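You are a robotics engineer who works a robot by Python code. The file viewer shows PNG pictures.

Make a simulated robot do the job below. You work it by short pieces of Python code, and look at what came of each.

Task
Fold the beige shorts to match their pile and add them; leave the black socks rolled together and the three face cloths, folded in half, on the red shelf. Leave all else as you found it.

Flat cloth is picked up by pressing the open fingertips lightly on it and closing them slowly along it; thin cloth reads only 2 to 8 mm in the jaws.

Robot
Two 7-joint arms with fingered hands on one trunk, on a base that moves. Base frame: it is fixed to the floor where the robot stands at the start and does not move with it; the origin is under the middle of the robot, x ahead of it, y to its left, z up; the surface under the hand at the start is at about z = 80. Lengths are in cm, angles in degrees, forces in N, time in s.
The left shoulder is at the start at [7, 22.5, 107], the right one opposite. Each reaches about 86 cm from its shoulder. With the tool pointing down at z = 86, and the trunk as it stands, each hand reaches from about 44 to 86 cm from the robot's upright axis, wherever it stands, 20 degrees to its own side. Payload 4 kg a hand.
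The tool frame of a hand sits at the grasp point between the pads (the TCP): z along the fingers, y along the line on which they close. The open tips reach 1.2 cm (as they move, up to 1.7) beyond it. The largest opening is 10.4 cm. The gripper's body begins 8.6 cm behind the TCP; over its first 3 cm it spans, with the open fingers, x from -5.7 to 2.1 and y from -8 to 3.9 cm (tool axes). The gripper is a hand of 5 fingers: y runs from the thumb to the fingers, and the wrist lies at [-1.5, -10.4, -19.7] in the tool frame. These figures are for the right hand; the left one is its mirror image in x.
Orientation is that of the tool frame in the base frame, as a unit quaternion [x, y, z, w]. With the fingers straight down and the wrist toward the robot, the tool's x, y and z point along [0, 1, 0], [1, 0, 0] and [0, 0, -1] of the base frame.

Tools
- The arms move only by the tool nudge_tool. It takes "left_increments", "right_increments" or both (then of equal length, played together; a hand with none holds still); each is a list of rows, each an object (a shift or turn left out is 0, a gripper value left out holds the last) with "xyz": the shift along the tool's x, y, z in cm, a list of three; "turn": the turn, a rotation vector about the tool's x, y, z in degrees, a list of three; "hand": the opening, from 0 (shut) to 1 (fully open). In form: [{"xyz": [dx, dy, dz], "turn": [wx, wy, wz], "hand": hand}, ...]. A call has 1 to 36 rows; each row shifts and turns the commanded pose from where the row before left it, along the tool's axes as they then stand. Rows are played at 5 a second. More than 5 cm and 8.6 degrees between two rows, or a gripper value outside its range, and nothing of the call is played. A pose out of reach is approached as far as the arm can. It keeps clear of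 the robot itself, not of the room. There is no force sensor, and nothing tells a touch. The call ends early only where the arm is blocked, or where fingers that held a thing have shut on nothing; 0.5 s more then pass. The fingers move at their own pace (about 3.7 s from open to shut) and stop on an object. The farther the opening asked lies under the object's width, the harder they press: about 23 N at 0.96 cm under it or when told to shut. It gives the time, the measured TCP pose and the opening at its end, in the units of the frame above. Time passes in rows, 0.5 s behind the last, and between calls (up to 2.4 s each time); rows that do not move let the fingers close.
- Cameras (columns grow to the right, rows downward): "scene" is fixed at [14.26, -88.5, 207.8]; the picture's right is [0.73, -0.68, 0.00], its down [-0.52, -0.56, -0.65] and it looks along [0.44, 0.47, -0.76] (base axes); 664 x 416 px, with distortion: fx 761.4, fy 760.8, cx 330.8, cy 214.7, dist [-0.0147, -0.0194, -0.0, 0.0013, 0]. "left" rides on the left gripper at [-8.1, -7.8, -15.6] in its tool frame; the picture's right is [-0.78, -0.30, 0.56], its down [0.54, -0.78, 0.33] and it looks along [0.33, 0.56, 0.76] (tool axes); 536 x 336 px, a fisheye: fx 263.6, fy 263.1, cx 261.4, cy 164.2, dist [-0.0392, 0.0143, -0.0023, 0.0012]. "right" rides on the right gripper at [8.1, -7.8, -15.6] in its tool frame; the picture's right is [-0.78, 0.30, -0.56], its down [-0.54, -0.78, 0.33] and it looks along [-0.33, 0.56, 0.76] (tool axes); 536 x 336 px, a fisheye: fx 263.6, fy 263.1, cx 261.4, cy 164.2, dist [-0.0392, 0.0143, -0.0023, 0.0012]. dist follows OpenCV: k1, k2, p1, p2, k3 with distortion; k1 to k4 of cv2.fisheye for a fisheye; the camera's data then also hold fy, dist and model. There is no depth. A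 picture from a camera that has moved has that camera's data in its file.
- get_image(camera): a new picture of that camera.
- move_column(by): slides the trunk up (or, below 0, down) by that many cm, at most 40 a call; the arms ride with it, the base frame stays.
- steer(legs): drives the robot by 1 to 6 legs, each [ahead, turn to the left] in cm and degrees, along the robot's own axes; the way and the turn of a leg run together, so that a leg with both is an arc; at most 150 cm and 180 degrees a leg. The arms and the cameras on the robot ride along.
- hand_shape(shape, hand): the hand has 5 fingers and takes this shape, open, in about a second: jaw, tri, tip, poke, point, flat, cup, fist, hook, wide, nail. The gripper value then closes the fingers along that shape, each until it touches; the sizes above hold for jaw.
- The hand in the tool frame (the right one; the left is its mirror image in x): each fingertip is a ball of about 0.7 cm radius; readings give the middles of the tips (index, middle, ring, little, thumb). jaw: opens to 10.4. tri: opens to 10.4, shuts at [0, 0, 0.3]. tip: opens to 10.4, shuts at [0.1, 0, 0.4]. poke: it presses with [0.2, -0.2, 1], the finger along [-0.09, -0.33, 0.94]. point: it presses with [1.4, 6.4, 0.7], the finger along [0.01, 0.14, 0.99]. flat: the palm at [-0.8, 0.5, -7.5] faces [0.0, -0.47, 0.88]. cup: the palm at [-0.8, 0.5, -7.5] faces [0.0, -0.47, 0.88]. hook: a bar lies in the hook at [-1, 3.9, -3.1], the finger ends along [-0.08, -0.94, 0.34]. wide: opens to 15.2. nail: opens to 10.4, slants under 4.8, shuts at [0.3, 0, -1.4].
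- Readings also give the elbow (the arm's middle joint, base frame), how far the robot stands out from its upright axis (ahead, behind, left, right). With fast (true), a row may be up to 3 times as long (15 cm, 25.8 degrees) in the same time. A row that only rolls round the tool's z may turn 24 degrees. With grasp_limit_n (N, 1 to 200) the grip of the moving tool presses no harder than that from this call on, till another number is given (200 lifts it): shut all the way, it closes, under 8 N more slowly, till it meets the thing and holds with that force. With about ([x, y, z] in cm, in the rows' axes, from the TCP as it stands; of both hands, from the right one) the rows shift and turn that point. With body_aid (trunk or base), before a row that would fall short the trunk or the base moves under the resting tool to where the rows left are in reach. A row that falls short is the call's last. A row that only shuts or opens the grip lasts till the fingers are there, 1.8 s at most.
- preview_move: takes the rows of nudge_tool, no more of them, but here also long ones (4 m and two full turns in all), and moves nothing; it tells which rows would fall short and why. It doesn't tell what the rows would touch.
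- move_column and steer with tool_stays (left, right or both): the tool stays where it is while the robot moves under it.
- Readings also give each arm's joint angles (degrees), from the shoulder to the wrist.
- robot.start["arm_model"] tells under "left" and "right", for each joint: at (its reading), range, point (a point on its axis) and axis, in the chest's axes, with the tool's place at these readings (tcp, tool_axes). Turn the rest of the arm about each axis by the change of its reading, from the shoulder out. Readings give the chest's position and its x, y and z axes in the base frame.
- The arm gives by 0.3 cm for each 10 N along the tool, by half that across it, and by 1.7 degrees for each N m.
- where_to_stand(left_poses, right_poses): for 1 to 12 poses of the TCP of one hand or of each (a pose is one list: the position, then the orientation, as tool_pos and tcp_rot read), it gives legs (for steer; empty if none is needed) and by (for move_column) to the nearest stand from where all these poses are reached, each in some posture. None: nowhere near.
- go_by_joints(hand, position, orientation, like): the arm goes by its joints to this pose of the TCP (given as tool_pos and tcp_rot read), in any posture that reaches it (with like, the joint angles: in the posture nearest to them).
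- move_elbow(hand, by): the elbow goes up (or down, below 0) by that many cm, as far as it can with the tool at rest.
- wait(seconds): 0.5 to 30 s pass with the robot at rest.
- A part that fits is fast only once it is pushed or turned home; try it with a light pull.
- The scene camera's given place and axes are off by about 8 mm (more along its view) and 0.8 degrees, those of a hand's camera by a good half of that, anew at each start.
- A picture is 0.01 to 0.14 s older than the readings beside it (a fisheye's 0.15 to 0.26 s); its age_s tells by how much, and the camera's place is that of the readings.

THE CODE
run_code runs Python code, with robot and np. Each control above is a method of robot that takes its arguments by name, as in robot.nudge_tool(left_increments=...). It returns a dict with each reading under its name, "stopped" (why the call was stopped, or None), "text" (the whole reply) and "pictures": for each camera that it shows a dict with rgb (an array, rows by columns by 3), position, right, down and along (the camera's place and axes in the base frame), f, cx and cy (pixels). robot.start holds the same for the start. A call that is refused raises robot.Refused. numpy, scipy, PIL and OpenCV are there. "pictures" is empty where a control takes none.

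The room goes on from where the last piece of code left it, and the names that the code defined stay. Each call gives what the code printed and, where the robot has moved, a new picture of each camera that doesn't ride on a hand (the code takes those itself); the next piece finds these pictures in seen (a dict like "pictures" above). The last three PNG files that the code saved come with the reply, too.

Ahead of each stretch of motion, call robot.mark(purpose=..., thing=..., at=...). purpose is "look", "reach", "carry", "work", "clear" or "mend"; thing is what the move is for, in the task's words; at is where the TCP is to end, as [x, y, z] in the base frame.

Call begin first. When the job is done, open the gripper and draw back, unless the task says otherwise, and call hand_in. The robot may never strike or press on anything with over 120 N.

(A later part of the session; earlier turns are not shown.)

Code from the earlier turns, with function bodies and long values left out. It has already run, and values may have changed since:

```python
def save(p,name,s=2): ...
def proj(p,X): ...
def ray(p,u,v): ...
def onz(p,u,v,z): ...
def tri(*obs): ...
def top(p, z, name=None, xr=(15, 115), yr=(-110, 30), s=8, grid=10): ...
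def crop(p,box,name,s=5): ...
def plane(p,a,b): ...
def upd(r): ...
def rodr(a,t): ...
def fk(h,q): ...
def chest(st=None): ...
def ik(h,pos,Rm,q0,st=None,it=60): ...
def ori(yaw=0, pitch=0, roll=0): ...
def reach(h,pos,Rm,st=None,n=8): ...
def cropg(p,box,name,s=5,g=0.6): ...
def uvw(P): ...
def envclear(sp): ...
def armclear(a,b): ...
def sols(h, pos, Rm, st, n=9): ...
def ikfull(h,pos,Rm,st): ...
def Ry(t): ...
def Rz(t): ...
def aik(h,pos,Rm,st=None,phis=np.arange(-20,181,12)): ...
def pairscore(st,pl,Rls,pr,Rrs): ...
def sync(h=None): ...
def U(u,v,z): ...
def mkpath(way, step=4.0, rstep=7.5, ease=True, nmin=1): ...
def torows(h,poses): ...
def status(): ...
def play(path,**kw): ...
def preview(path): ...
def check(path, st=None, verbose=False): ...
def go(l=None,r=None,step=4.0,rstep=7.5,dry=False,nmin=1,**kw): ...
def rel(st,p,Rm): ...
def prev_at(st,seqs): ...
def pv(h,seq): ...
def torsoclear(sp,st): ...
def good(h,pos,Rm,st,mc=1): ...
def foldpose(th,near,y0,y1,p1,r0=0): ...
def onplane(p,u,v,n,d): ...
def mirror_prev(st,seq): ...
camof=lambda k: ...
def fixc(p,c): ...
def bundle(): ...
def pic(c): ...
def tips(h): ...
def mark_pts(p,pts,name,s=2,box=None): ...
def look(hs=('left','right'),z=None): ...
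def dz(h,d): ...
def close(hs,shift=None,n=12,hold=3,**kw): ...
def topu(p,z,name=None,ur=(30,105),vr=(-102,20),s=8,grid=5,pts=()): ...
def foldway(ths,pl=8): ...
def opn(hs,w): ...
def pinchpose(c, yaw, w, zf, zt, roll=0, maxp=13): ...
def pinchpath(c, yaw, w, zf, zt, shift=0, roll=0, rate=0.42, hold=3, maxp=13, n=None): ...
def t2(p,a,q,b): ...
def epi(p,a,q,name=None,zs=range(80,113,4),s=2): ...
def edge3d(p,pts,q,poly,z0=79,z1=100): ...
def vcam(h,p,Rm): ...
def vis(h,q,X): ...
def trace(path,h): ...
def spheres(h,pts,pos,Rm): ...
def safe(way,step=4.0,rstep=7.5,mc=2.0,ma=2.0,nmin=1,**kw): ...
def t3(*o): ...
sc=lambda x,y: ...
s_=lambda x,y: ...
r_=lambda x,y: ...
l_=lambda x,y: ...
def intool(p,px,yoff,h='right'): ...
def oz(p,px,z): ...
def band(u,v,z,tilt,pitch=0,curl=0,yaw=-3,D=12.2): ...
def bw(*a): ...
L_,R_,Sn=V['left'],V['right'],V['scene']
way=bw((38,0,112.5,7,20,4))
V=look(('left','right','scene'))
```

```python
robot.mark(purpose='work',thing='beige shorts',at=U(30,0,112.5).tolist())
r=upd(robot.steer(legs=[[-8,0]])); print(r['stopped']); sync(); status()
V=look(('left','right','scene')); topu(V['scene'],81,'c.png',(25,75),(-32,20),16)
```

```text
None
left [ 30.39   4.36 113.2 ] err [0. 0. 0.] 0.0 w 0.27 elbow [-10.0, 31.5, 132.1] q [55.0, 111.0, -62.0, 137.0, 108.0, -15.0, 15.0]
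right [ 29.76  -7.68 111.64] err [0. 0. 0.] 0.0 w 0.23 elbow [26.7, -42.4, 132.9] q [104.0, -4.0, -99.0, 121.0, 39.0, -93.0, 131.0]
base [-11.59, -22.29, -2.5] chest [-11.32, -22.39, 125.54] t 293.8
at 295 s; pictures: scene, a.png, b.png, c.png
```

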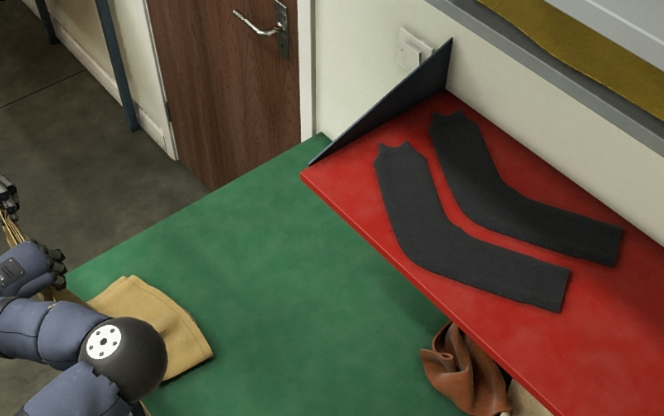

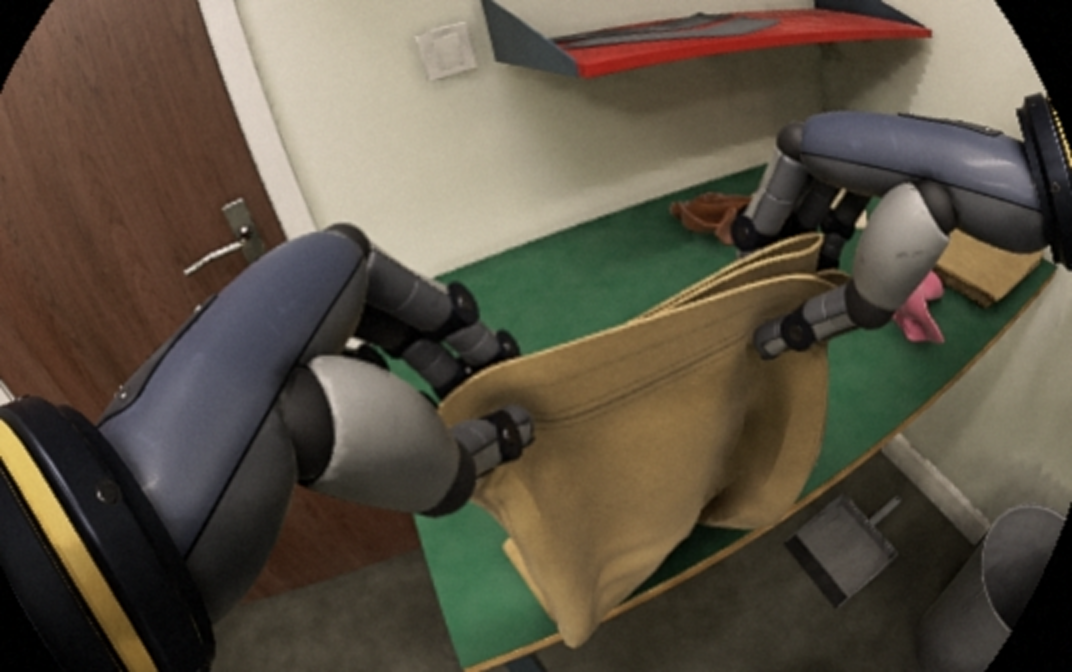

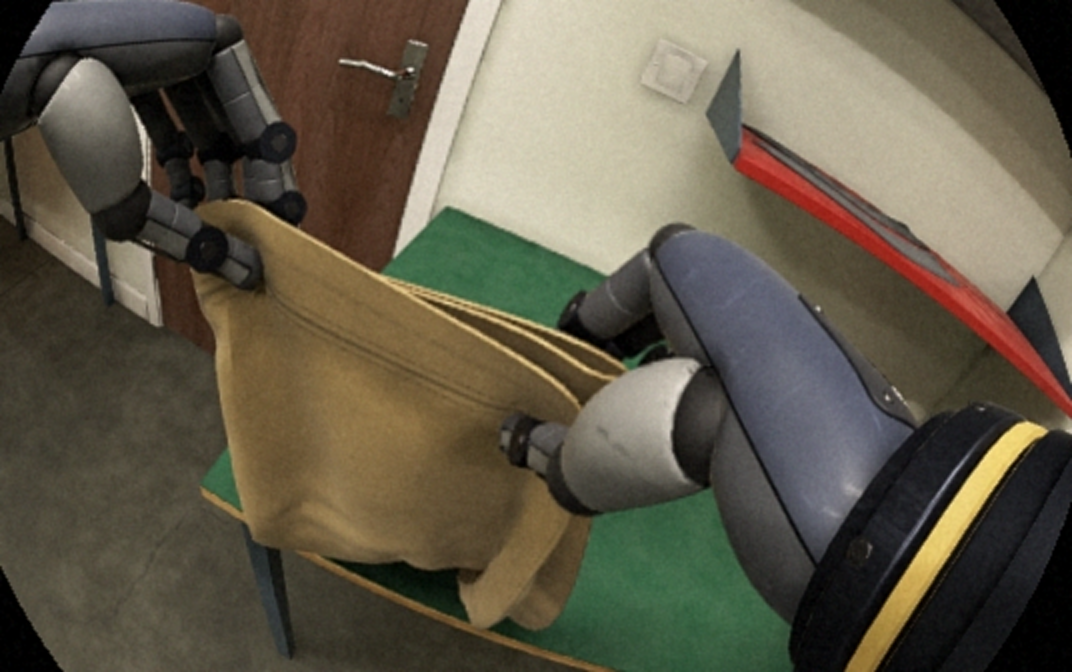

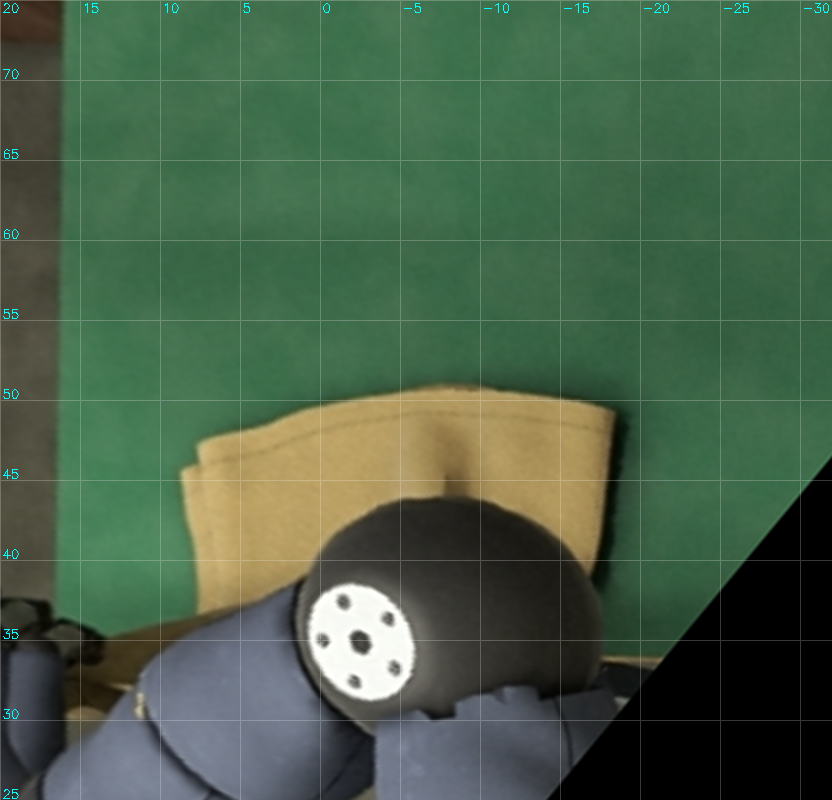

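```python
robot.mark(purpose='work',thing='beige shorts',at=U(27,1,104).tolist())
way=bw((27.5,0.7,108,6,14,4),(27,1,103.5,5,8,4))
safe(way,1.8,6)
V=look(('left','right','scene')); topu(V['scene'],81,'c.png',(20,70),(-32,20),16)
```

```text
(7, {'left': (25.8, 'table', 6), 'right': (12.6, 'sideshelf', 0), 'arms': (6.9, 0)}, {'left': [-9.0, 32.0, 131.0], 'right': [27.0, -41.0, 128.0]})
left [ 27.22   5.6  104.07] err [-0.11 -0.03  0.04] 0.2 w 0.27 elbow [-8.7, 31.9, 131.2] q [52.0, 108.0, -76.0, 134.0, 111.0, -14.0, 8.0]
right [ 26.59  -6.49 102.99] err [-0.11  0.02  0.02] 0.2 w 0.23 elbow [26.8, -42.3, 118.6] q [78.0, -4.0, -94.0, 117.0, 30.0, -98.0, 118.0]
base [-11.58, -22.29, -2.5] chest [-11.46, -22.39, 125.54] t 296.6
at 297 s; pictures: scene, a.png, b.png, c.png
```

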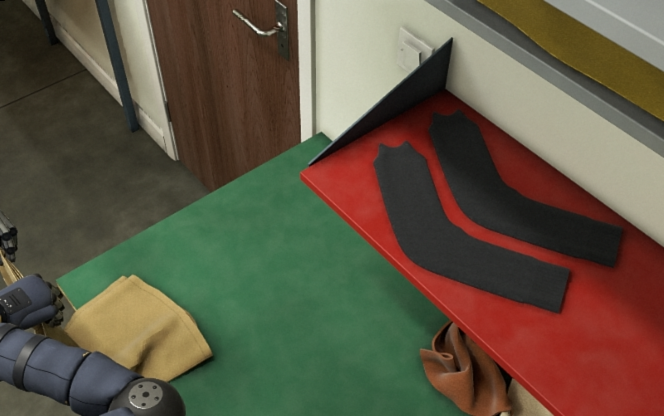

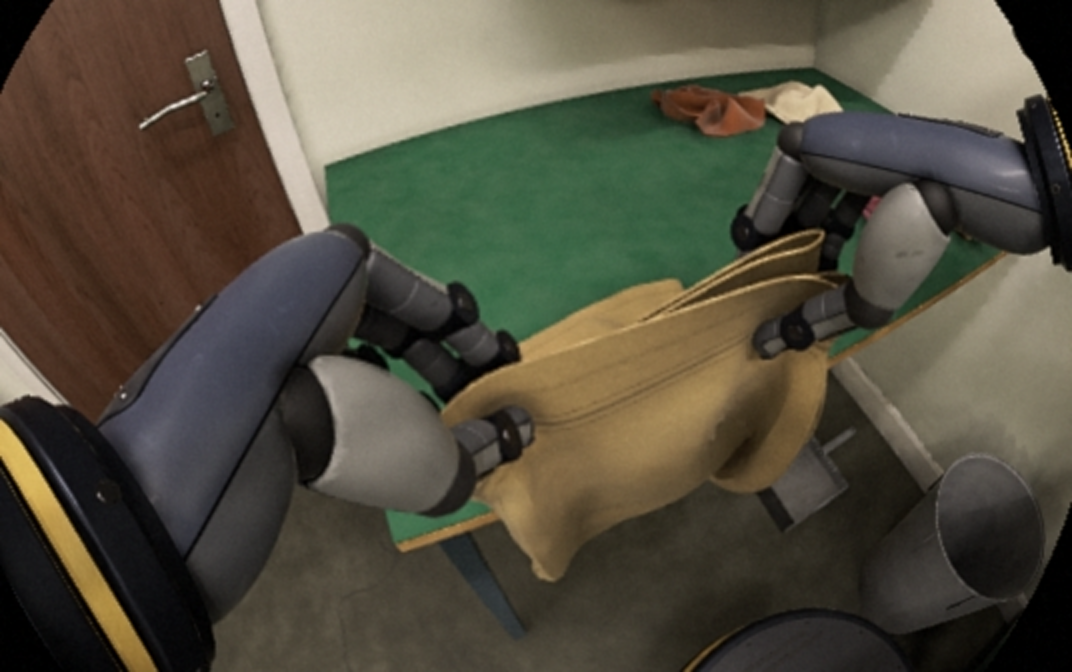

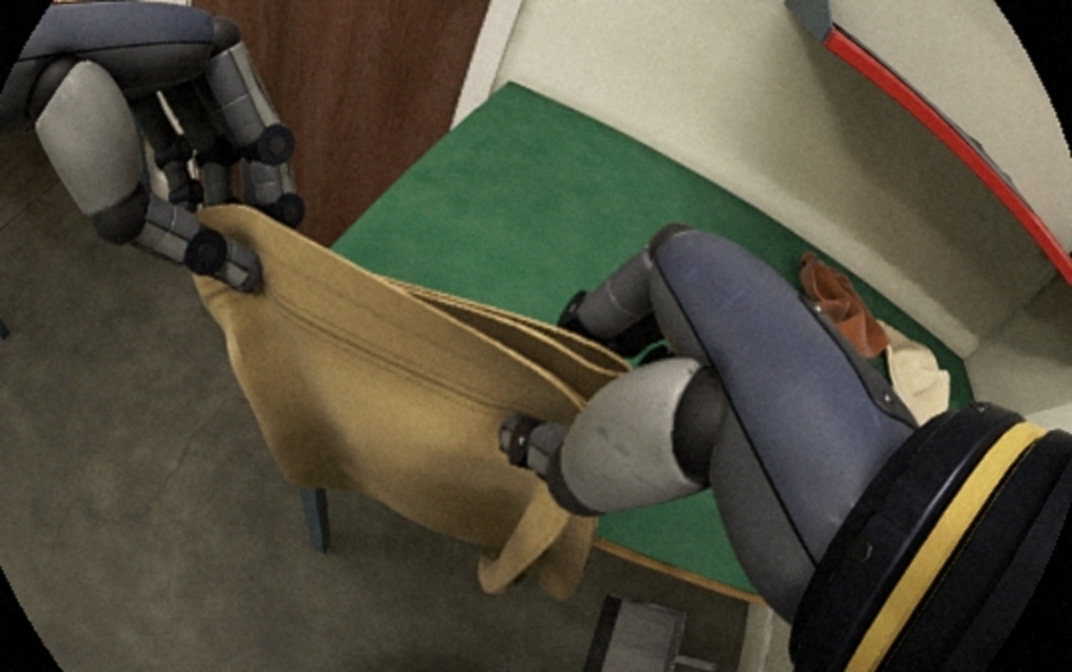

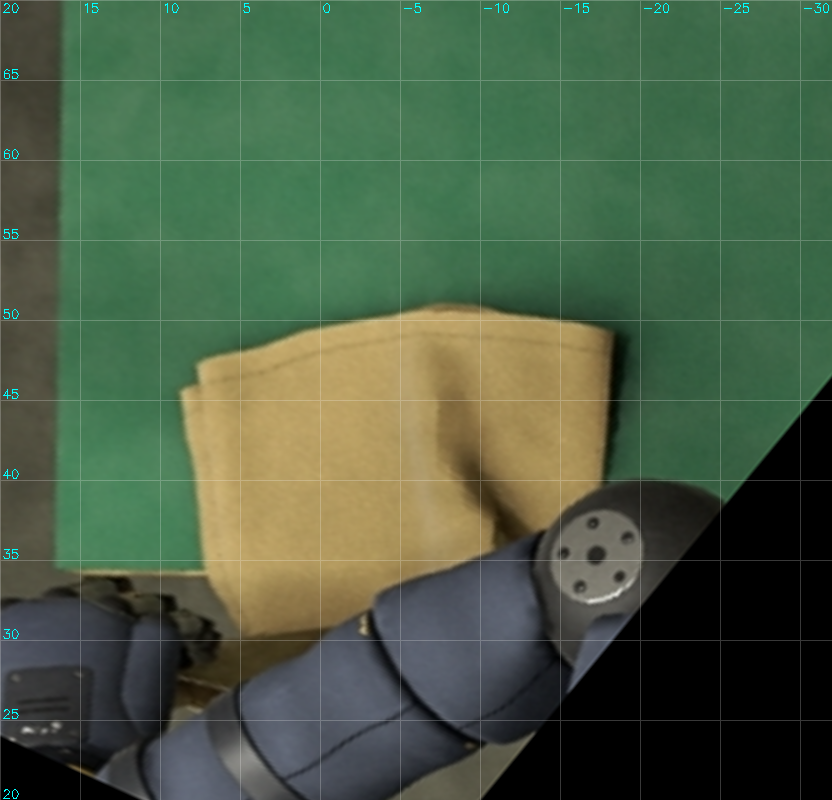

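```python
way=bw((25,0,96,4,5,4),(24,-0.5,89,3,5,4))
safe(way,1.8,6)
V=look(('left','right','scene')); topu(V['scene'],81,'c.png',(20,70),(-32,20),16)
```

```text
(10, {'left': (12.4, 'table', 9), 'right': (12.5, 'sideshelf', 1), 'arms': (7.0, 0)}, {'left': [-2.0, 33.0, 125.0], 'right': [24.0, -43.0, 111.0]})
left [24.2   4.24 89.37] err [-0.06 -0.07  0.05] 0.3 w 0.27 elbow [-2.2, 32.8, 125.7] q [35.0, 94.0, -86.0, 124.0, 91.0, 6.0, 14.0]
right [23.52 -7.85 88.72] err [-0.1   0.01  0.04] 0.2 w 0.23 elbow [22.0, -44.3, 107.0] q [57.0, -0.0, -104.0, 111.0, 9.0, -93.0, 116.0]
base [-11.58, -22.29, -2.5] chest [-11.47, -22.41, 125.51] t 299.4
at 300 s; pictures: scene, a.png, b.png, c.png
```

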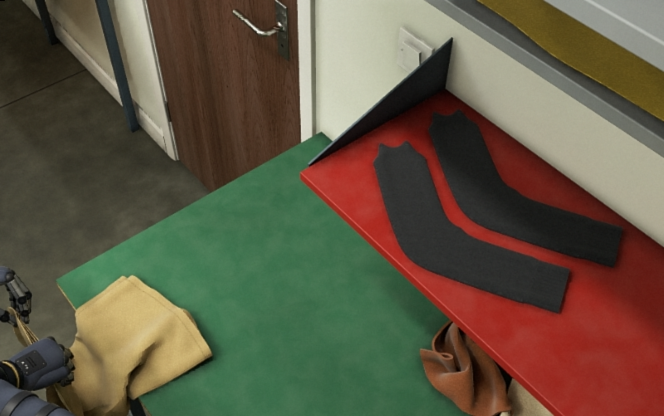

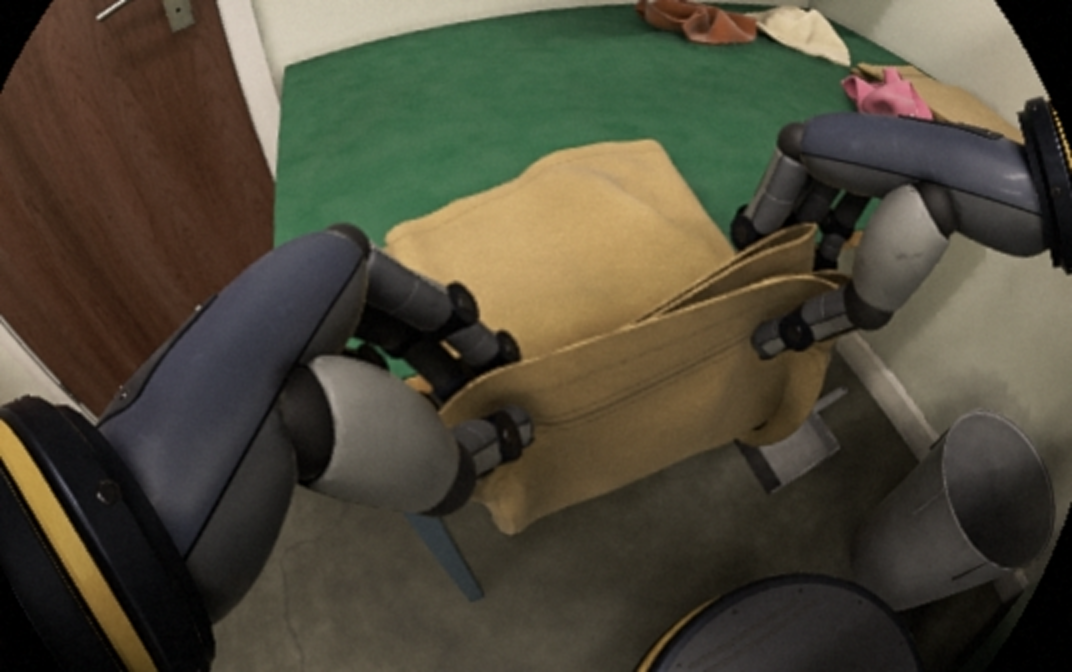

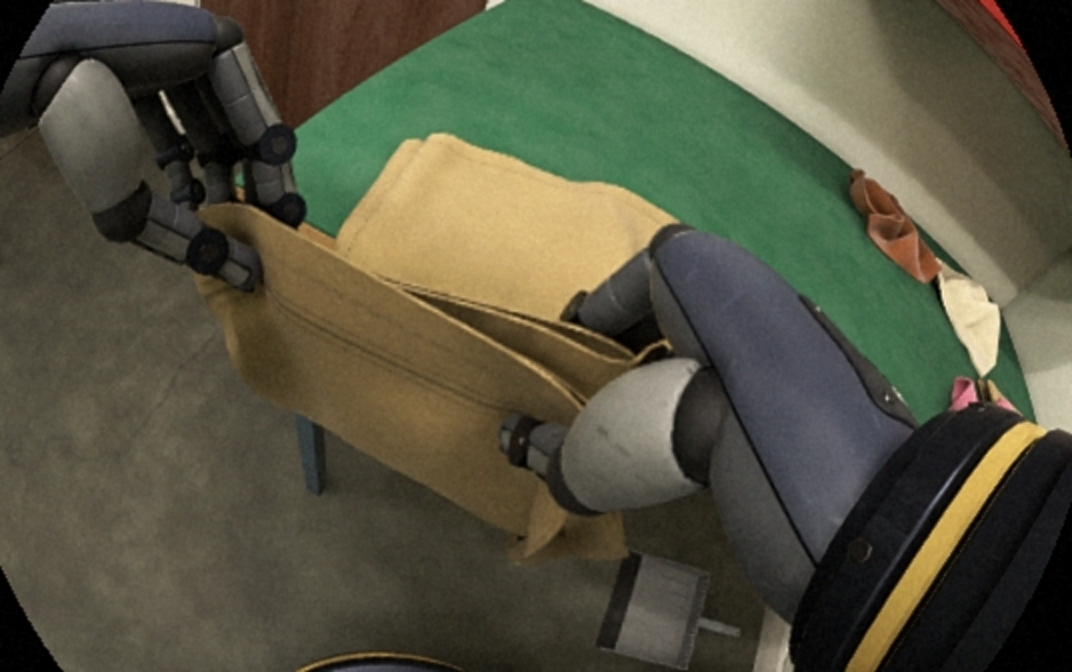

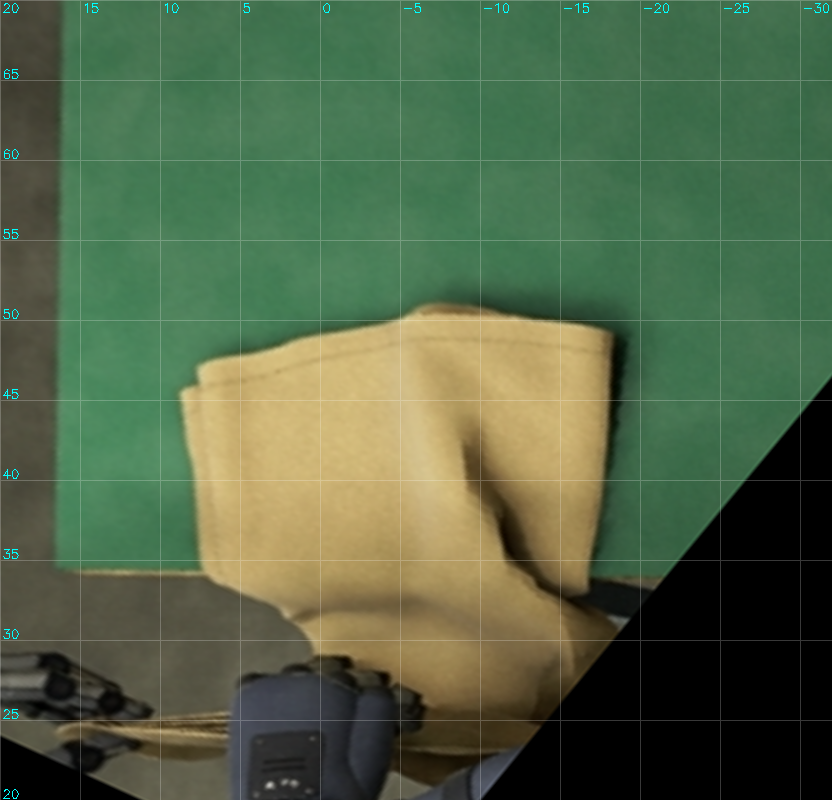

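```python
cropg(V['right'],(220,150,360,300),'a.png',7,0.7); cropg(V['left'],(230,60,440,240),'b.png',5,0.8); cropg(V['scene'],(40,260,230,416),'c.png',6,0.8)
for px in [(513,560),(527,555),(625,557),(520,538)]: print(px,[oz(V['right'],px,z) for z in (68,72,76)])
for px in [(752,445),(760,428),(800,425)]: print(px,[oz(V['left'],px,z) for z in (68,72,76)])
```

```text
(513, 560) [array([ 24.9, -13.3,  68. ]), array([ 23.8, -12.3,  72. ]), array([ 22.7, -11.3,  76. ])]
(527, 555) [array([ 25.7, -14.2,  68. ]), array([ 24.5, -13.1,  72. ]), array([ 23.3, -12. ,  76. ])]
(625, 557) [array([ 28.6, -22. ,  68. ]), array([ 27.1, -20.1,  72. ]), array([ 25.6, -18.2,  76. ])]
(520, 538) [array([ 26.8, -13.2,  68. ]), array([ 25.5, -12.2,  72. ]), array([ 24.1, -11.3,  76. ])]
(752, 445) [array([ 25.4, -15. ,  68. ]), array([ 24.3, -12.5,  72. ]), array([ 23.1, -10.1,  76. ])]
(760, 428) [array([ 26.4, -16.6,  68. ]), array([ 25.2, -14. ,  72. ]), array([ 24. , -11.3,  76. ])]
(800, 425) [array([ 24.9, -20.3,  68. ]), array([ 23.8, -17.3,  72. ]), array([ 22.7, -14.3,  76. ])]
at 300 s; pictures: a.png, b.png, c.png
```

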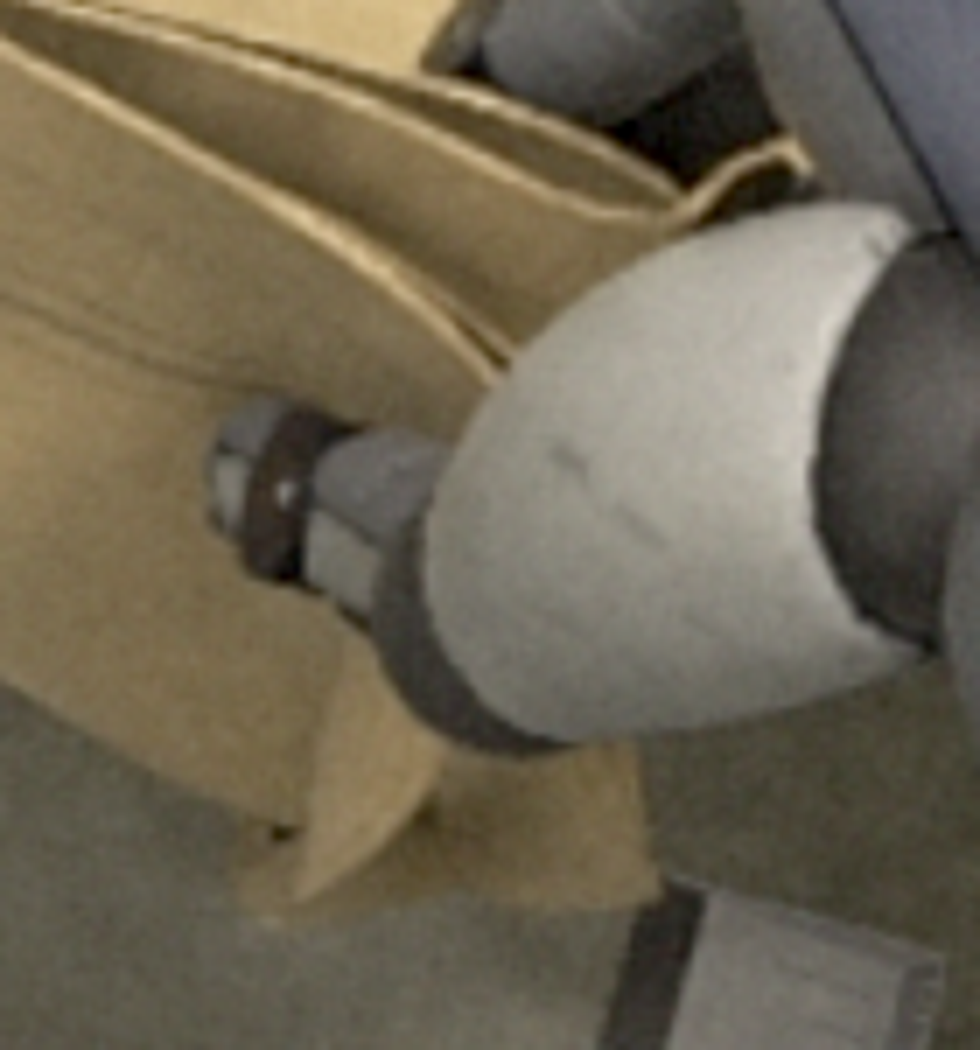

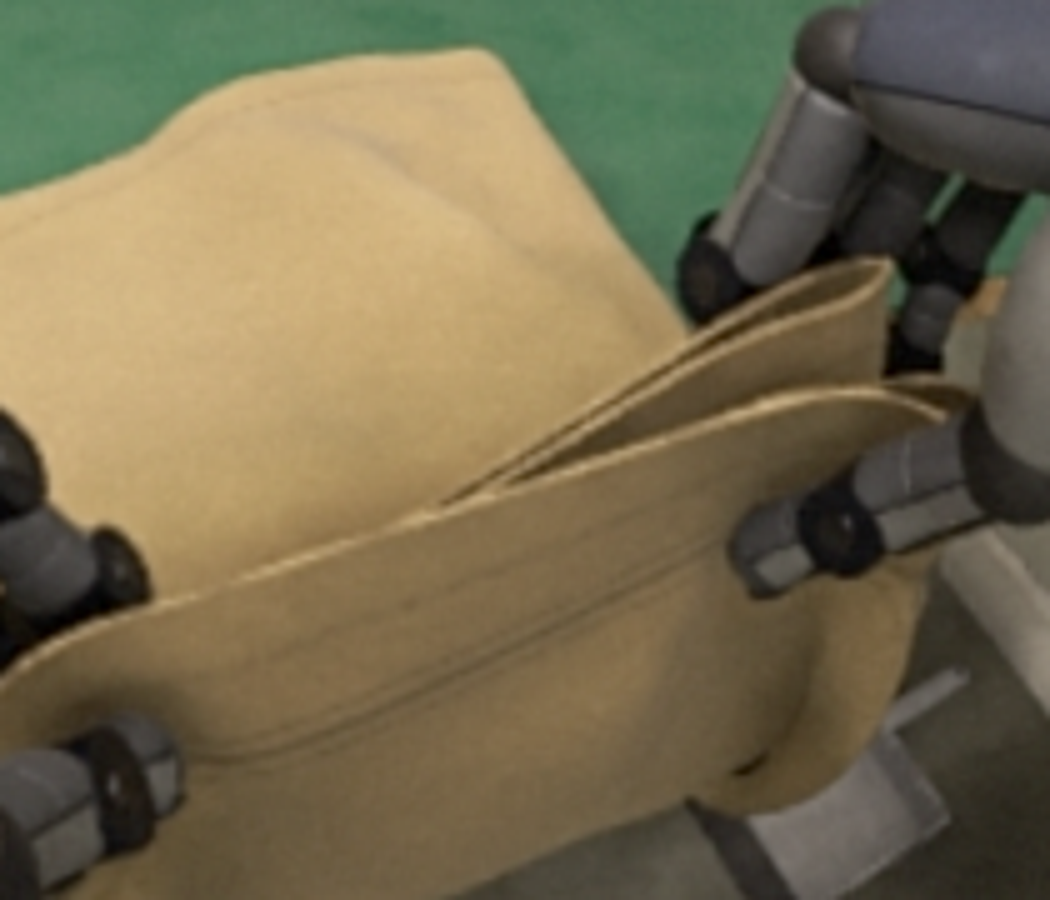

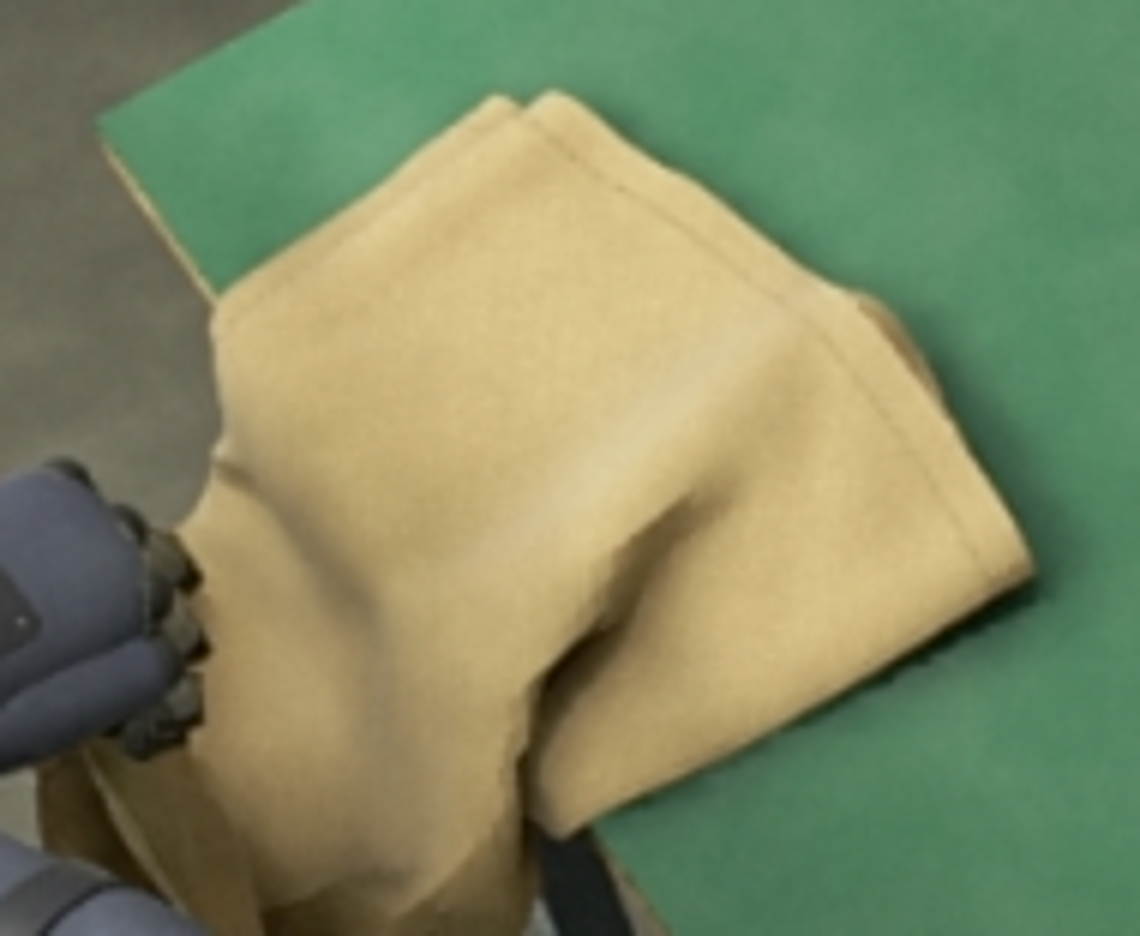

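```python
robot.mark(purpose='mend',thing='beige shorts',at=U(44,0,120).tolist())
way=bw((27,0,103,6,8,4),(35,0,114,10,12,8),(44,0,120.5,14,12,12))
safe(way,3.0,6)
V=look(('left','right','scene')); cropg(V['scene'],(60,200,260,400),'c.png',5,0.8)
```

```text
(15, {'left': (13.6, 'table', 0), 'right': (11.0, 'sideshelf', 14), 'arms': (7.0, 0)}, {'left': [12.0, 29.0, 122.0], 'right': [27.0, -48.0, 121.0]})
left [ 44.23   3.5  122.03] err [-0.02 -0.07  0.05] 0.5 w 0.27 elbow [13.4, 27.3, 118.6] q [60.0, 60.0, -26.0, 103.0, 87.0, -80.0, 23.0]
right [ 43.5   -8.25 119.01] err [-0.13  0.   -0.01] 0.1 w 0.23 elbow [27.3, -48.2, 121.5] q [82.0, 6.0, -68.0, 99.0, 38.0, -78.0, 83.0]
base [-11.58, -22.29, -2.5] chest [-11.45, -22.42, 125.56] t 303.6
at 305 s; pictures: scene, a.png, b.png, c.png
```

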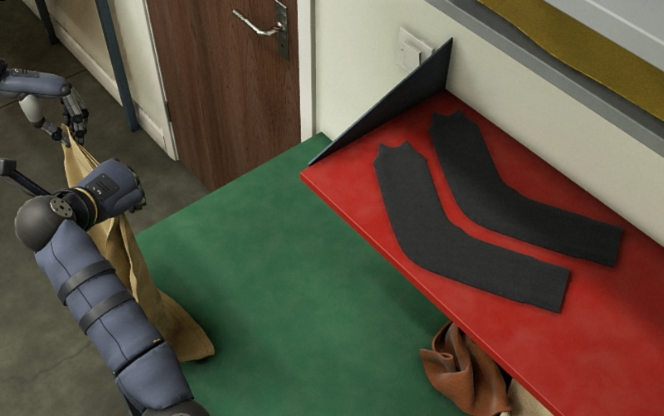

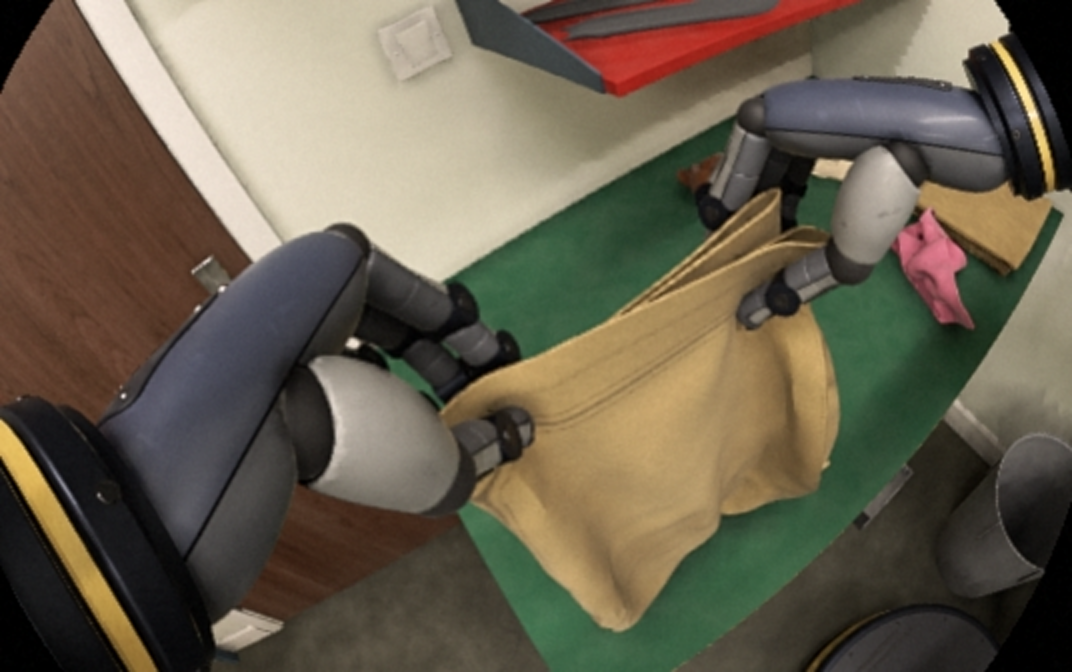

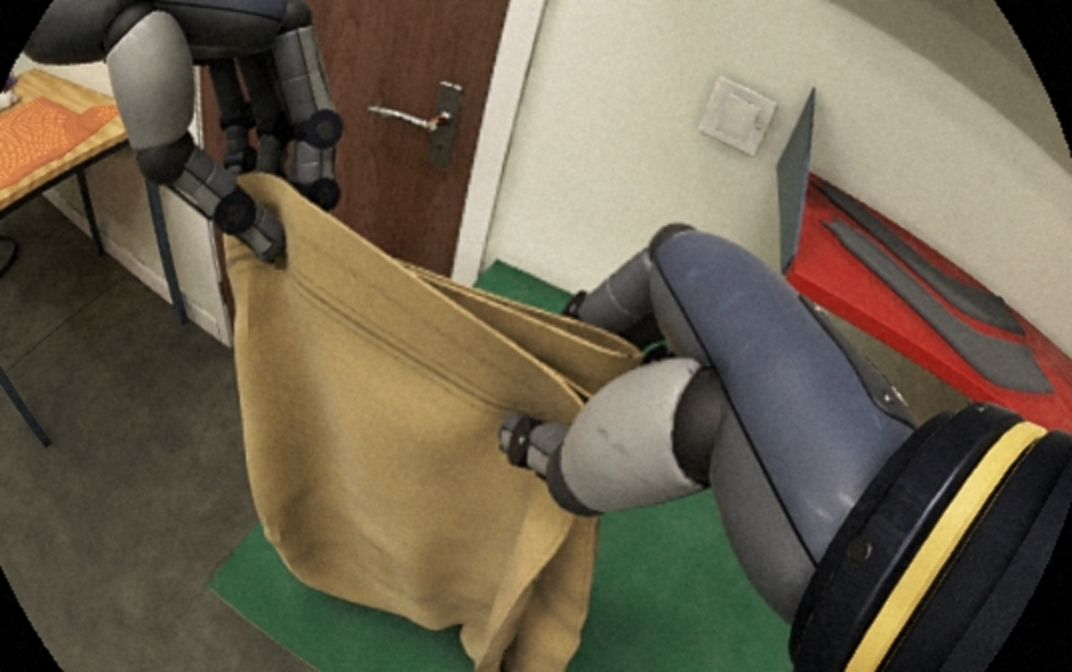

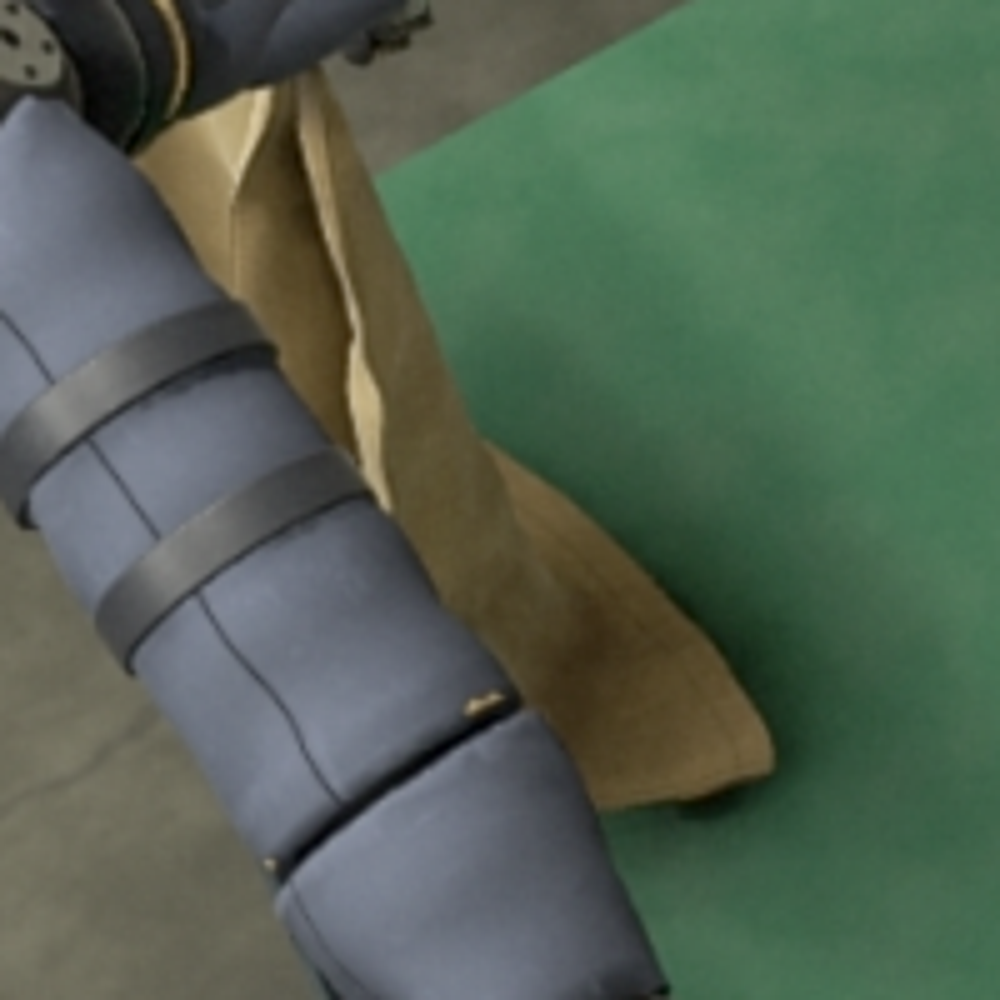

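```python
robot.mark(purpose='work',thing='beige shorts',at=U(35,4,111).tolist())
way=bw((41,4,117.5,14,10,12),(35,4.5,111.5,12,8,10))
safe(way,1.8,6)
V=look(('left','right','scene')); cropg(V['scene'],(50,220,250,410),'c.png',5,0.8)
```

```text
(10, {'left': (34.6, 'table', 9), 'right': (11.3, 'sideshelf', 0), 'arms': (8.9, 8)}, {'left': [-3.0, 32.0, 132.0], 'right': [27.0, -44.0, 117.0]})
left [ 35.44   8.56 112.82] err [-0.06 -0.03  0.05] 0.4 w 0.27 elbow [-2.8, 32.3, 131.3] q [24.0, 101.0, -25.0, 118.0, 117.0, -39.0, 9.0]
right [ 34.8   -3.33 110.2 ] err [-0.08 -0.   -0.03] 0.3 w 0.23 elbow [26.4, -43.6, 116.9] q [74.0, -2.0, -77.0, 106.0, 29.0, -86.0, 96.0]
base [-11.58, -22.29, -2.5] chest [-11.45, -22.4, 125.58] t 307.7
at 308 s; pictures: scene, a.png, b.png, c.png
```

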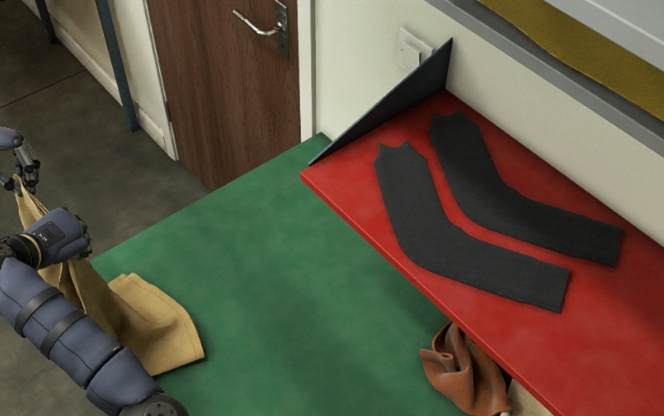

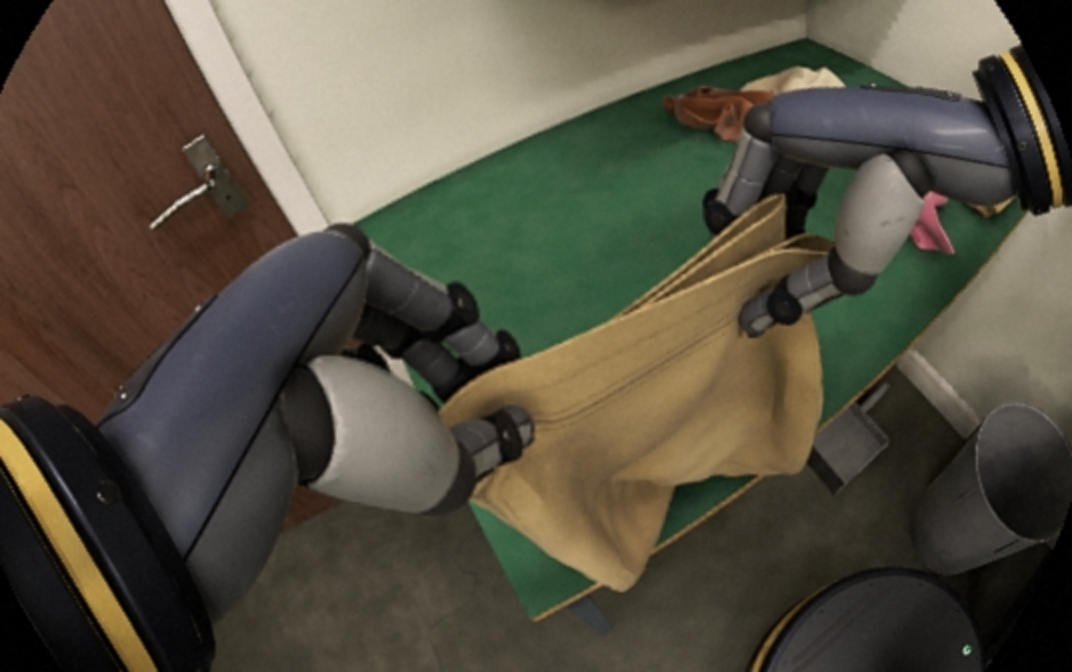

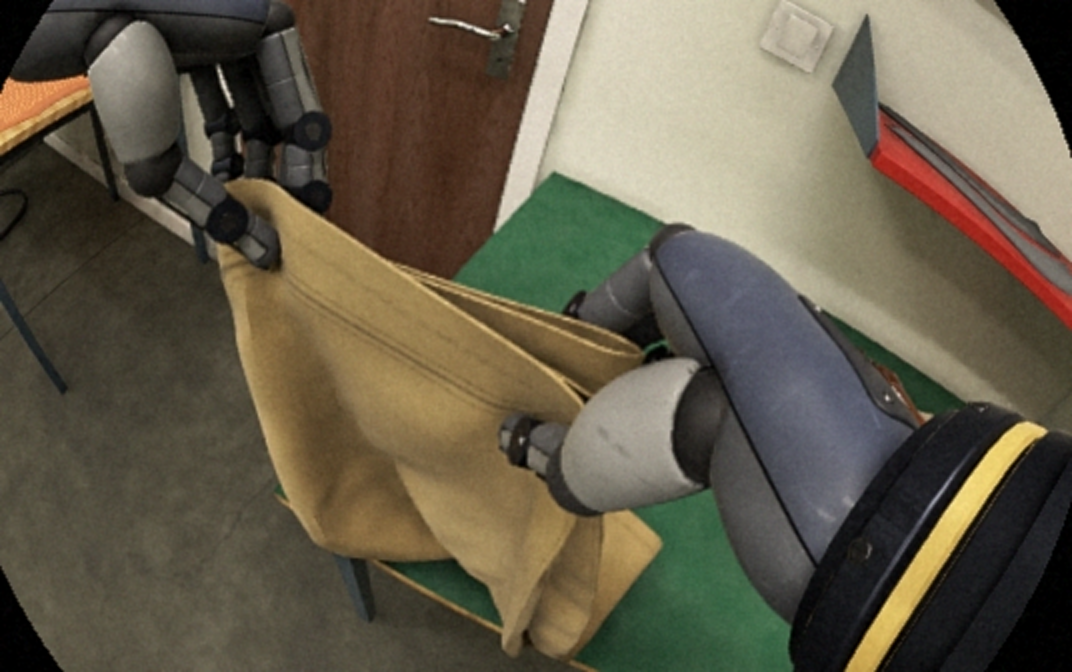

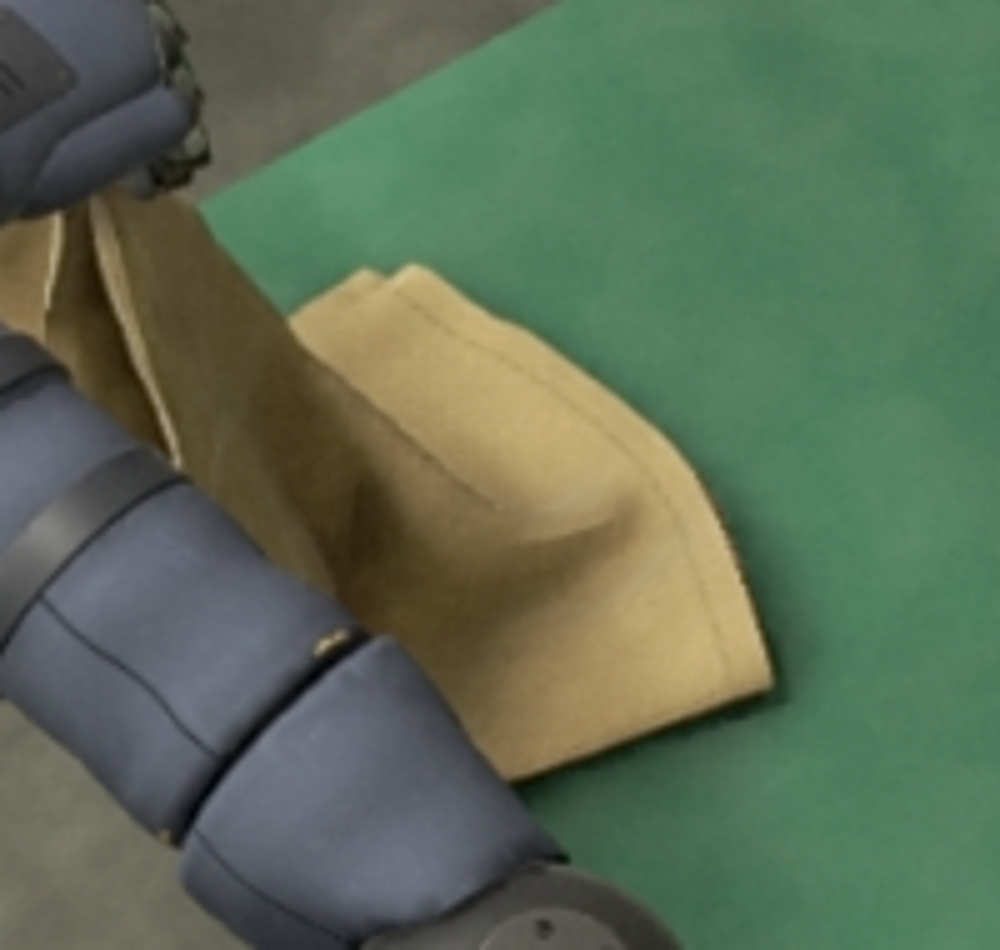

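```python
robot.mark(purpose='work',thing='beige shorts',at=U(27.6,1,112.5).tolist())
way=bw((31,1.5,113,9,18,5),(27.8,1,112.5,8,22,3))
safe(way,1.8,6)
V=look(('left','right','scene')); topu(V['scene'],81,'c.png',(20,70),(-32,20),16)
```

```text
(7, {'left': (34.8, 'table', 0), 'right': (12.3, 'sideshelf', 0), 'arms': (6.7, 6)}, {'left': [-13.0, 30.0, 134.0], 'right': [26.0, -40.0, 118.0]})
left [ 28.07   5.51 113.33] err [-0.06 -0.04 -0.02] 0.2 w 0.27 elbow [-13.1, 30.2, 134.2] q [54.0, 118.0, -66.0, 140.0, 130.0, -11.0, -10.0]
right [ 27.41  -6.49 111.65] err [-0.09  0.02 -0.  ] 0.2 w 0.23 elbow [27.2, -40.3, 123.7] q [87.0, -7.0, -91.0, 121.0, 26.0, -109.0, 121.0]
base [-11.58, -22.29, -2.5] chest [-11.45, -22.38, 125.48] t 309.8
at 310 s; pictures: scene, a.png, b.png, c.png
```

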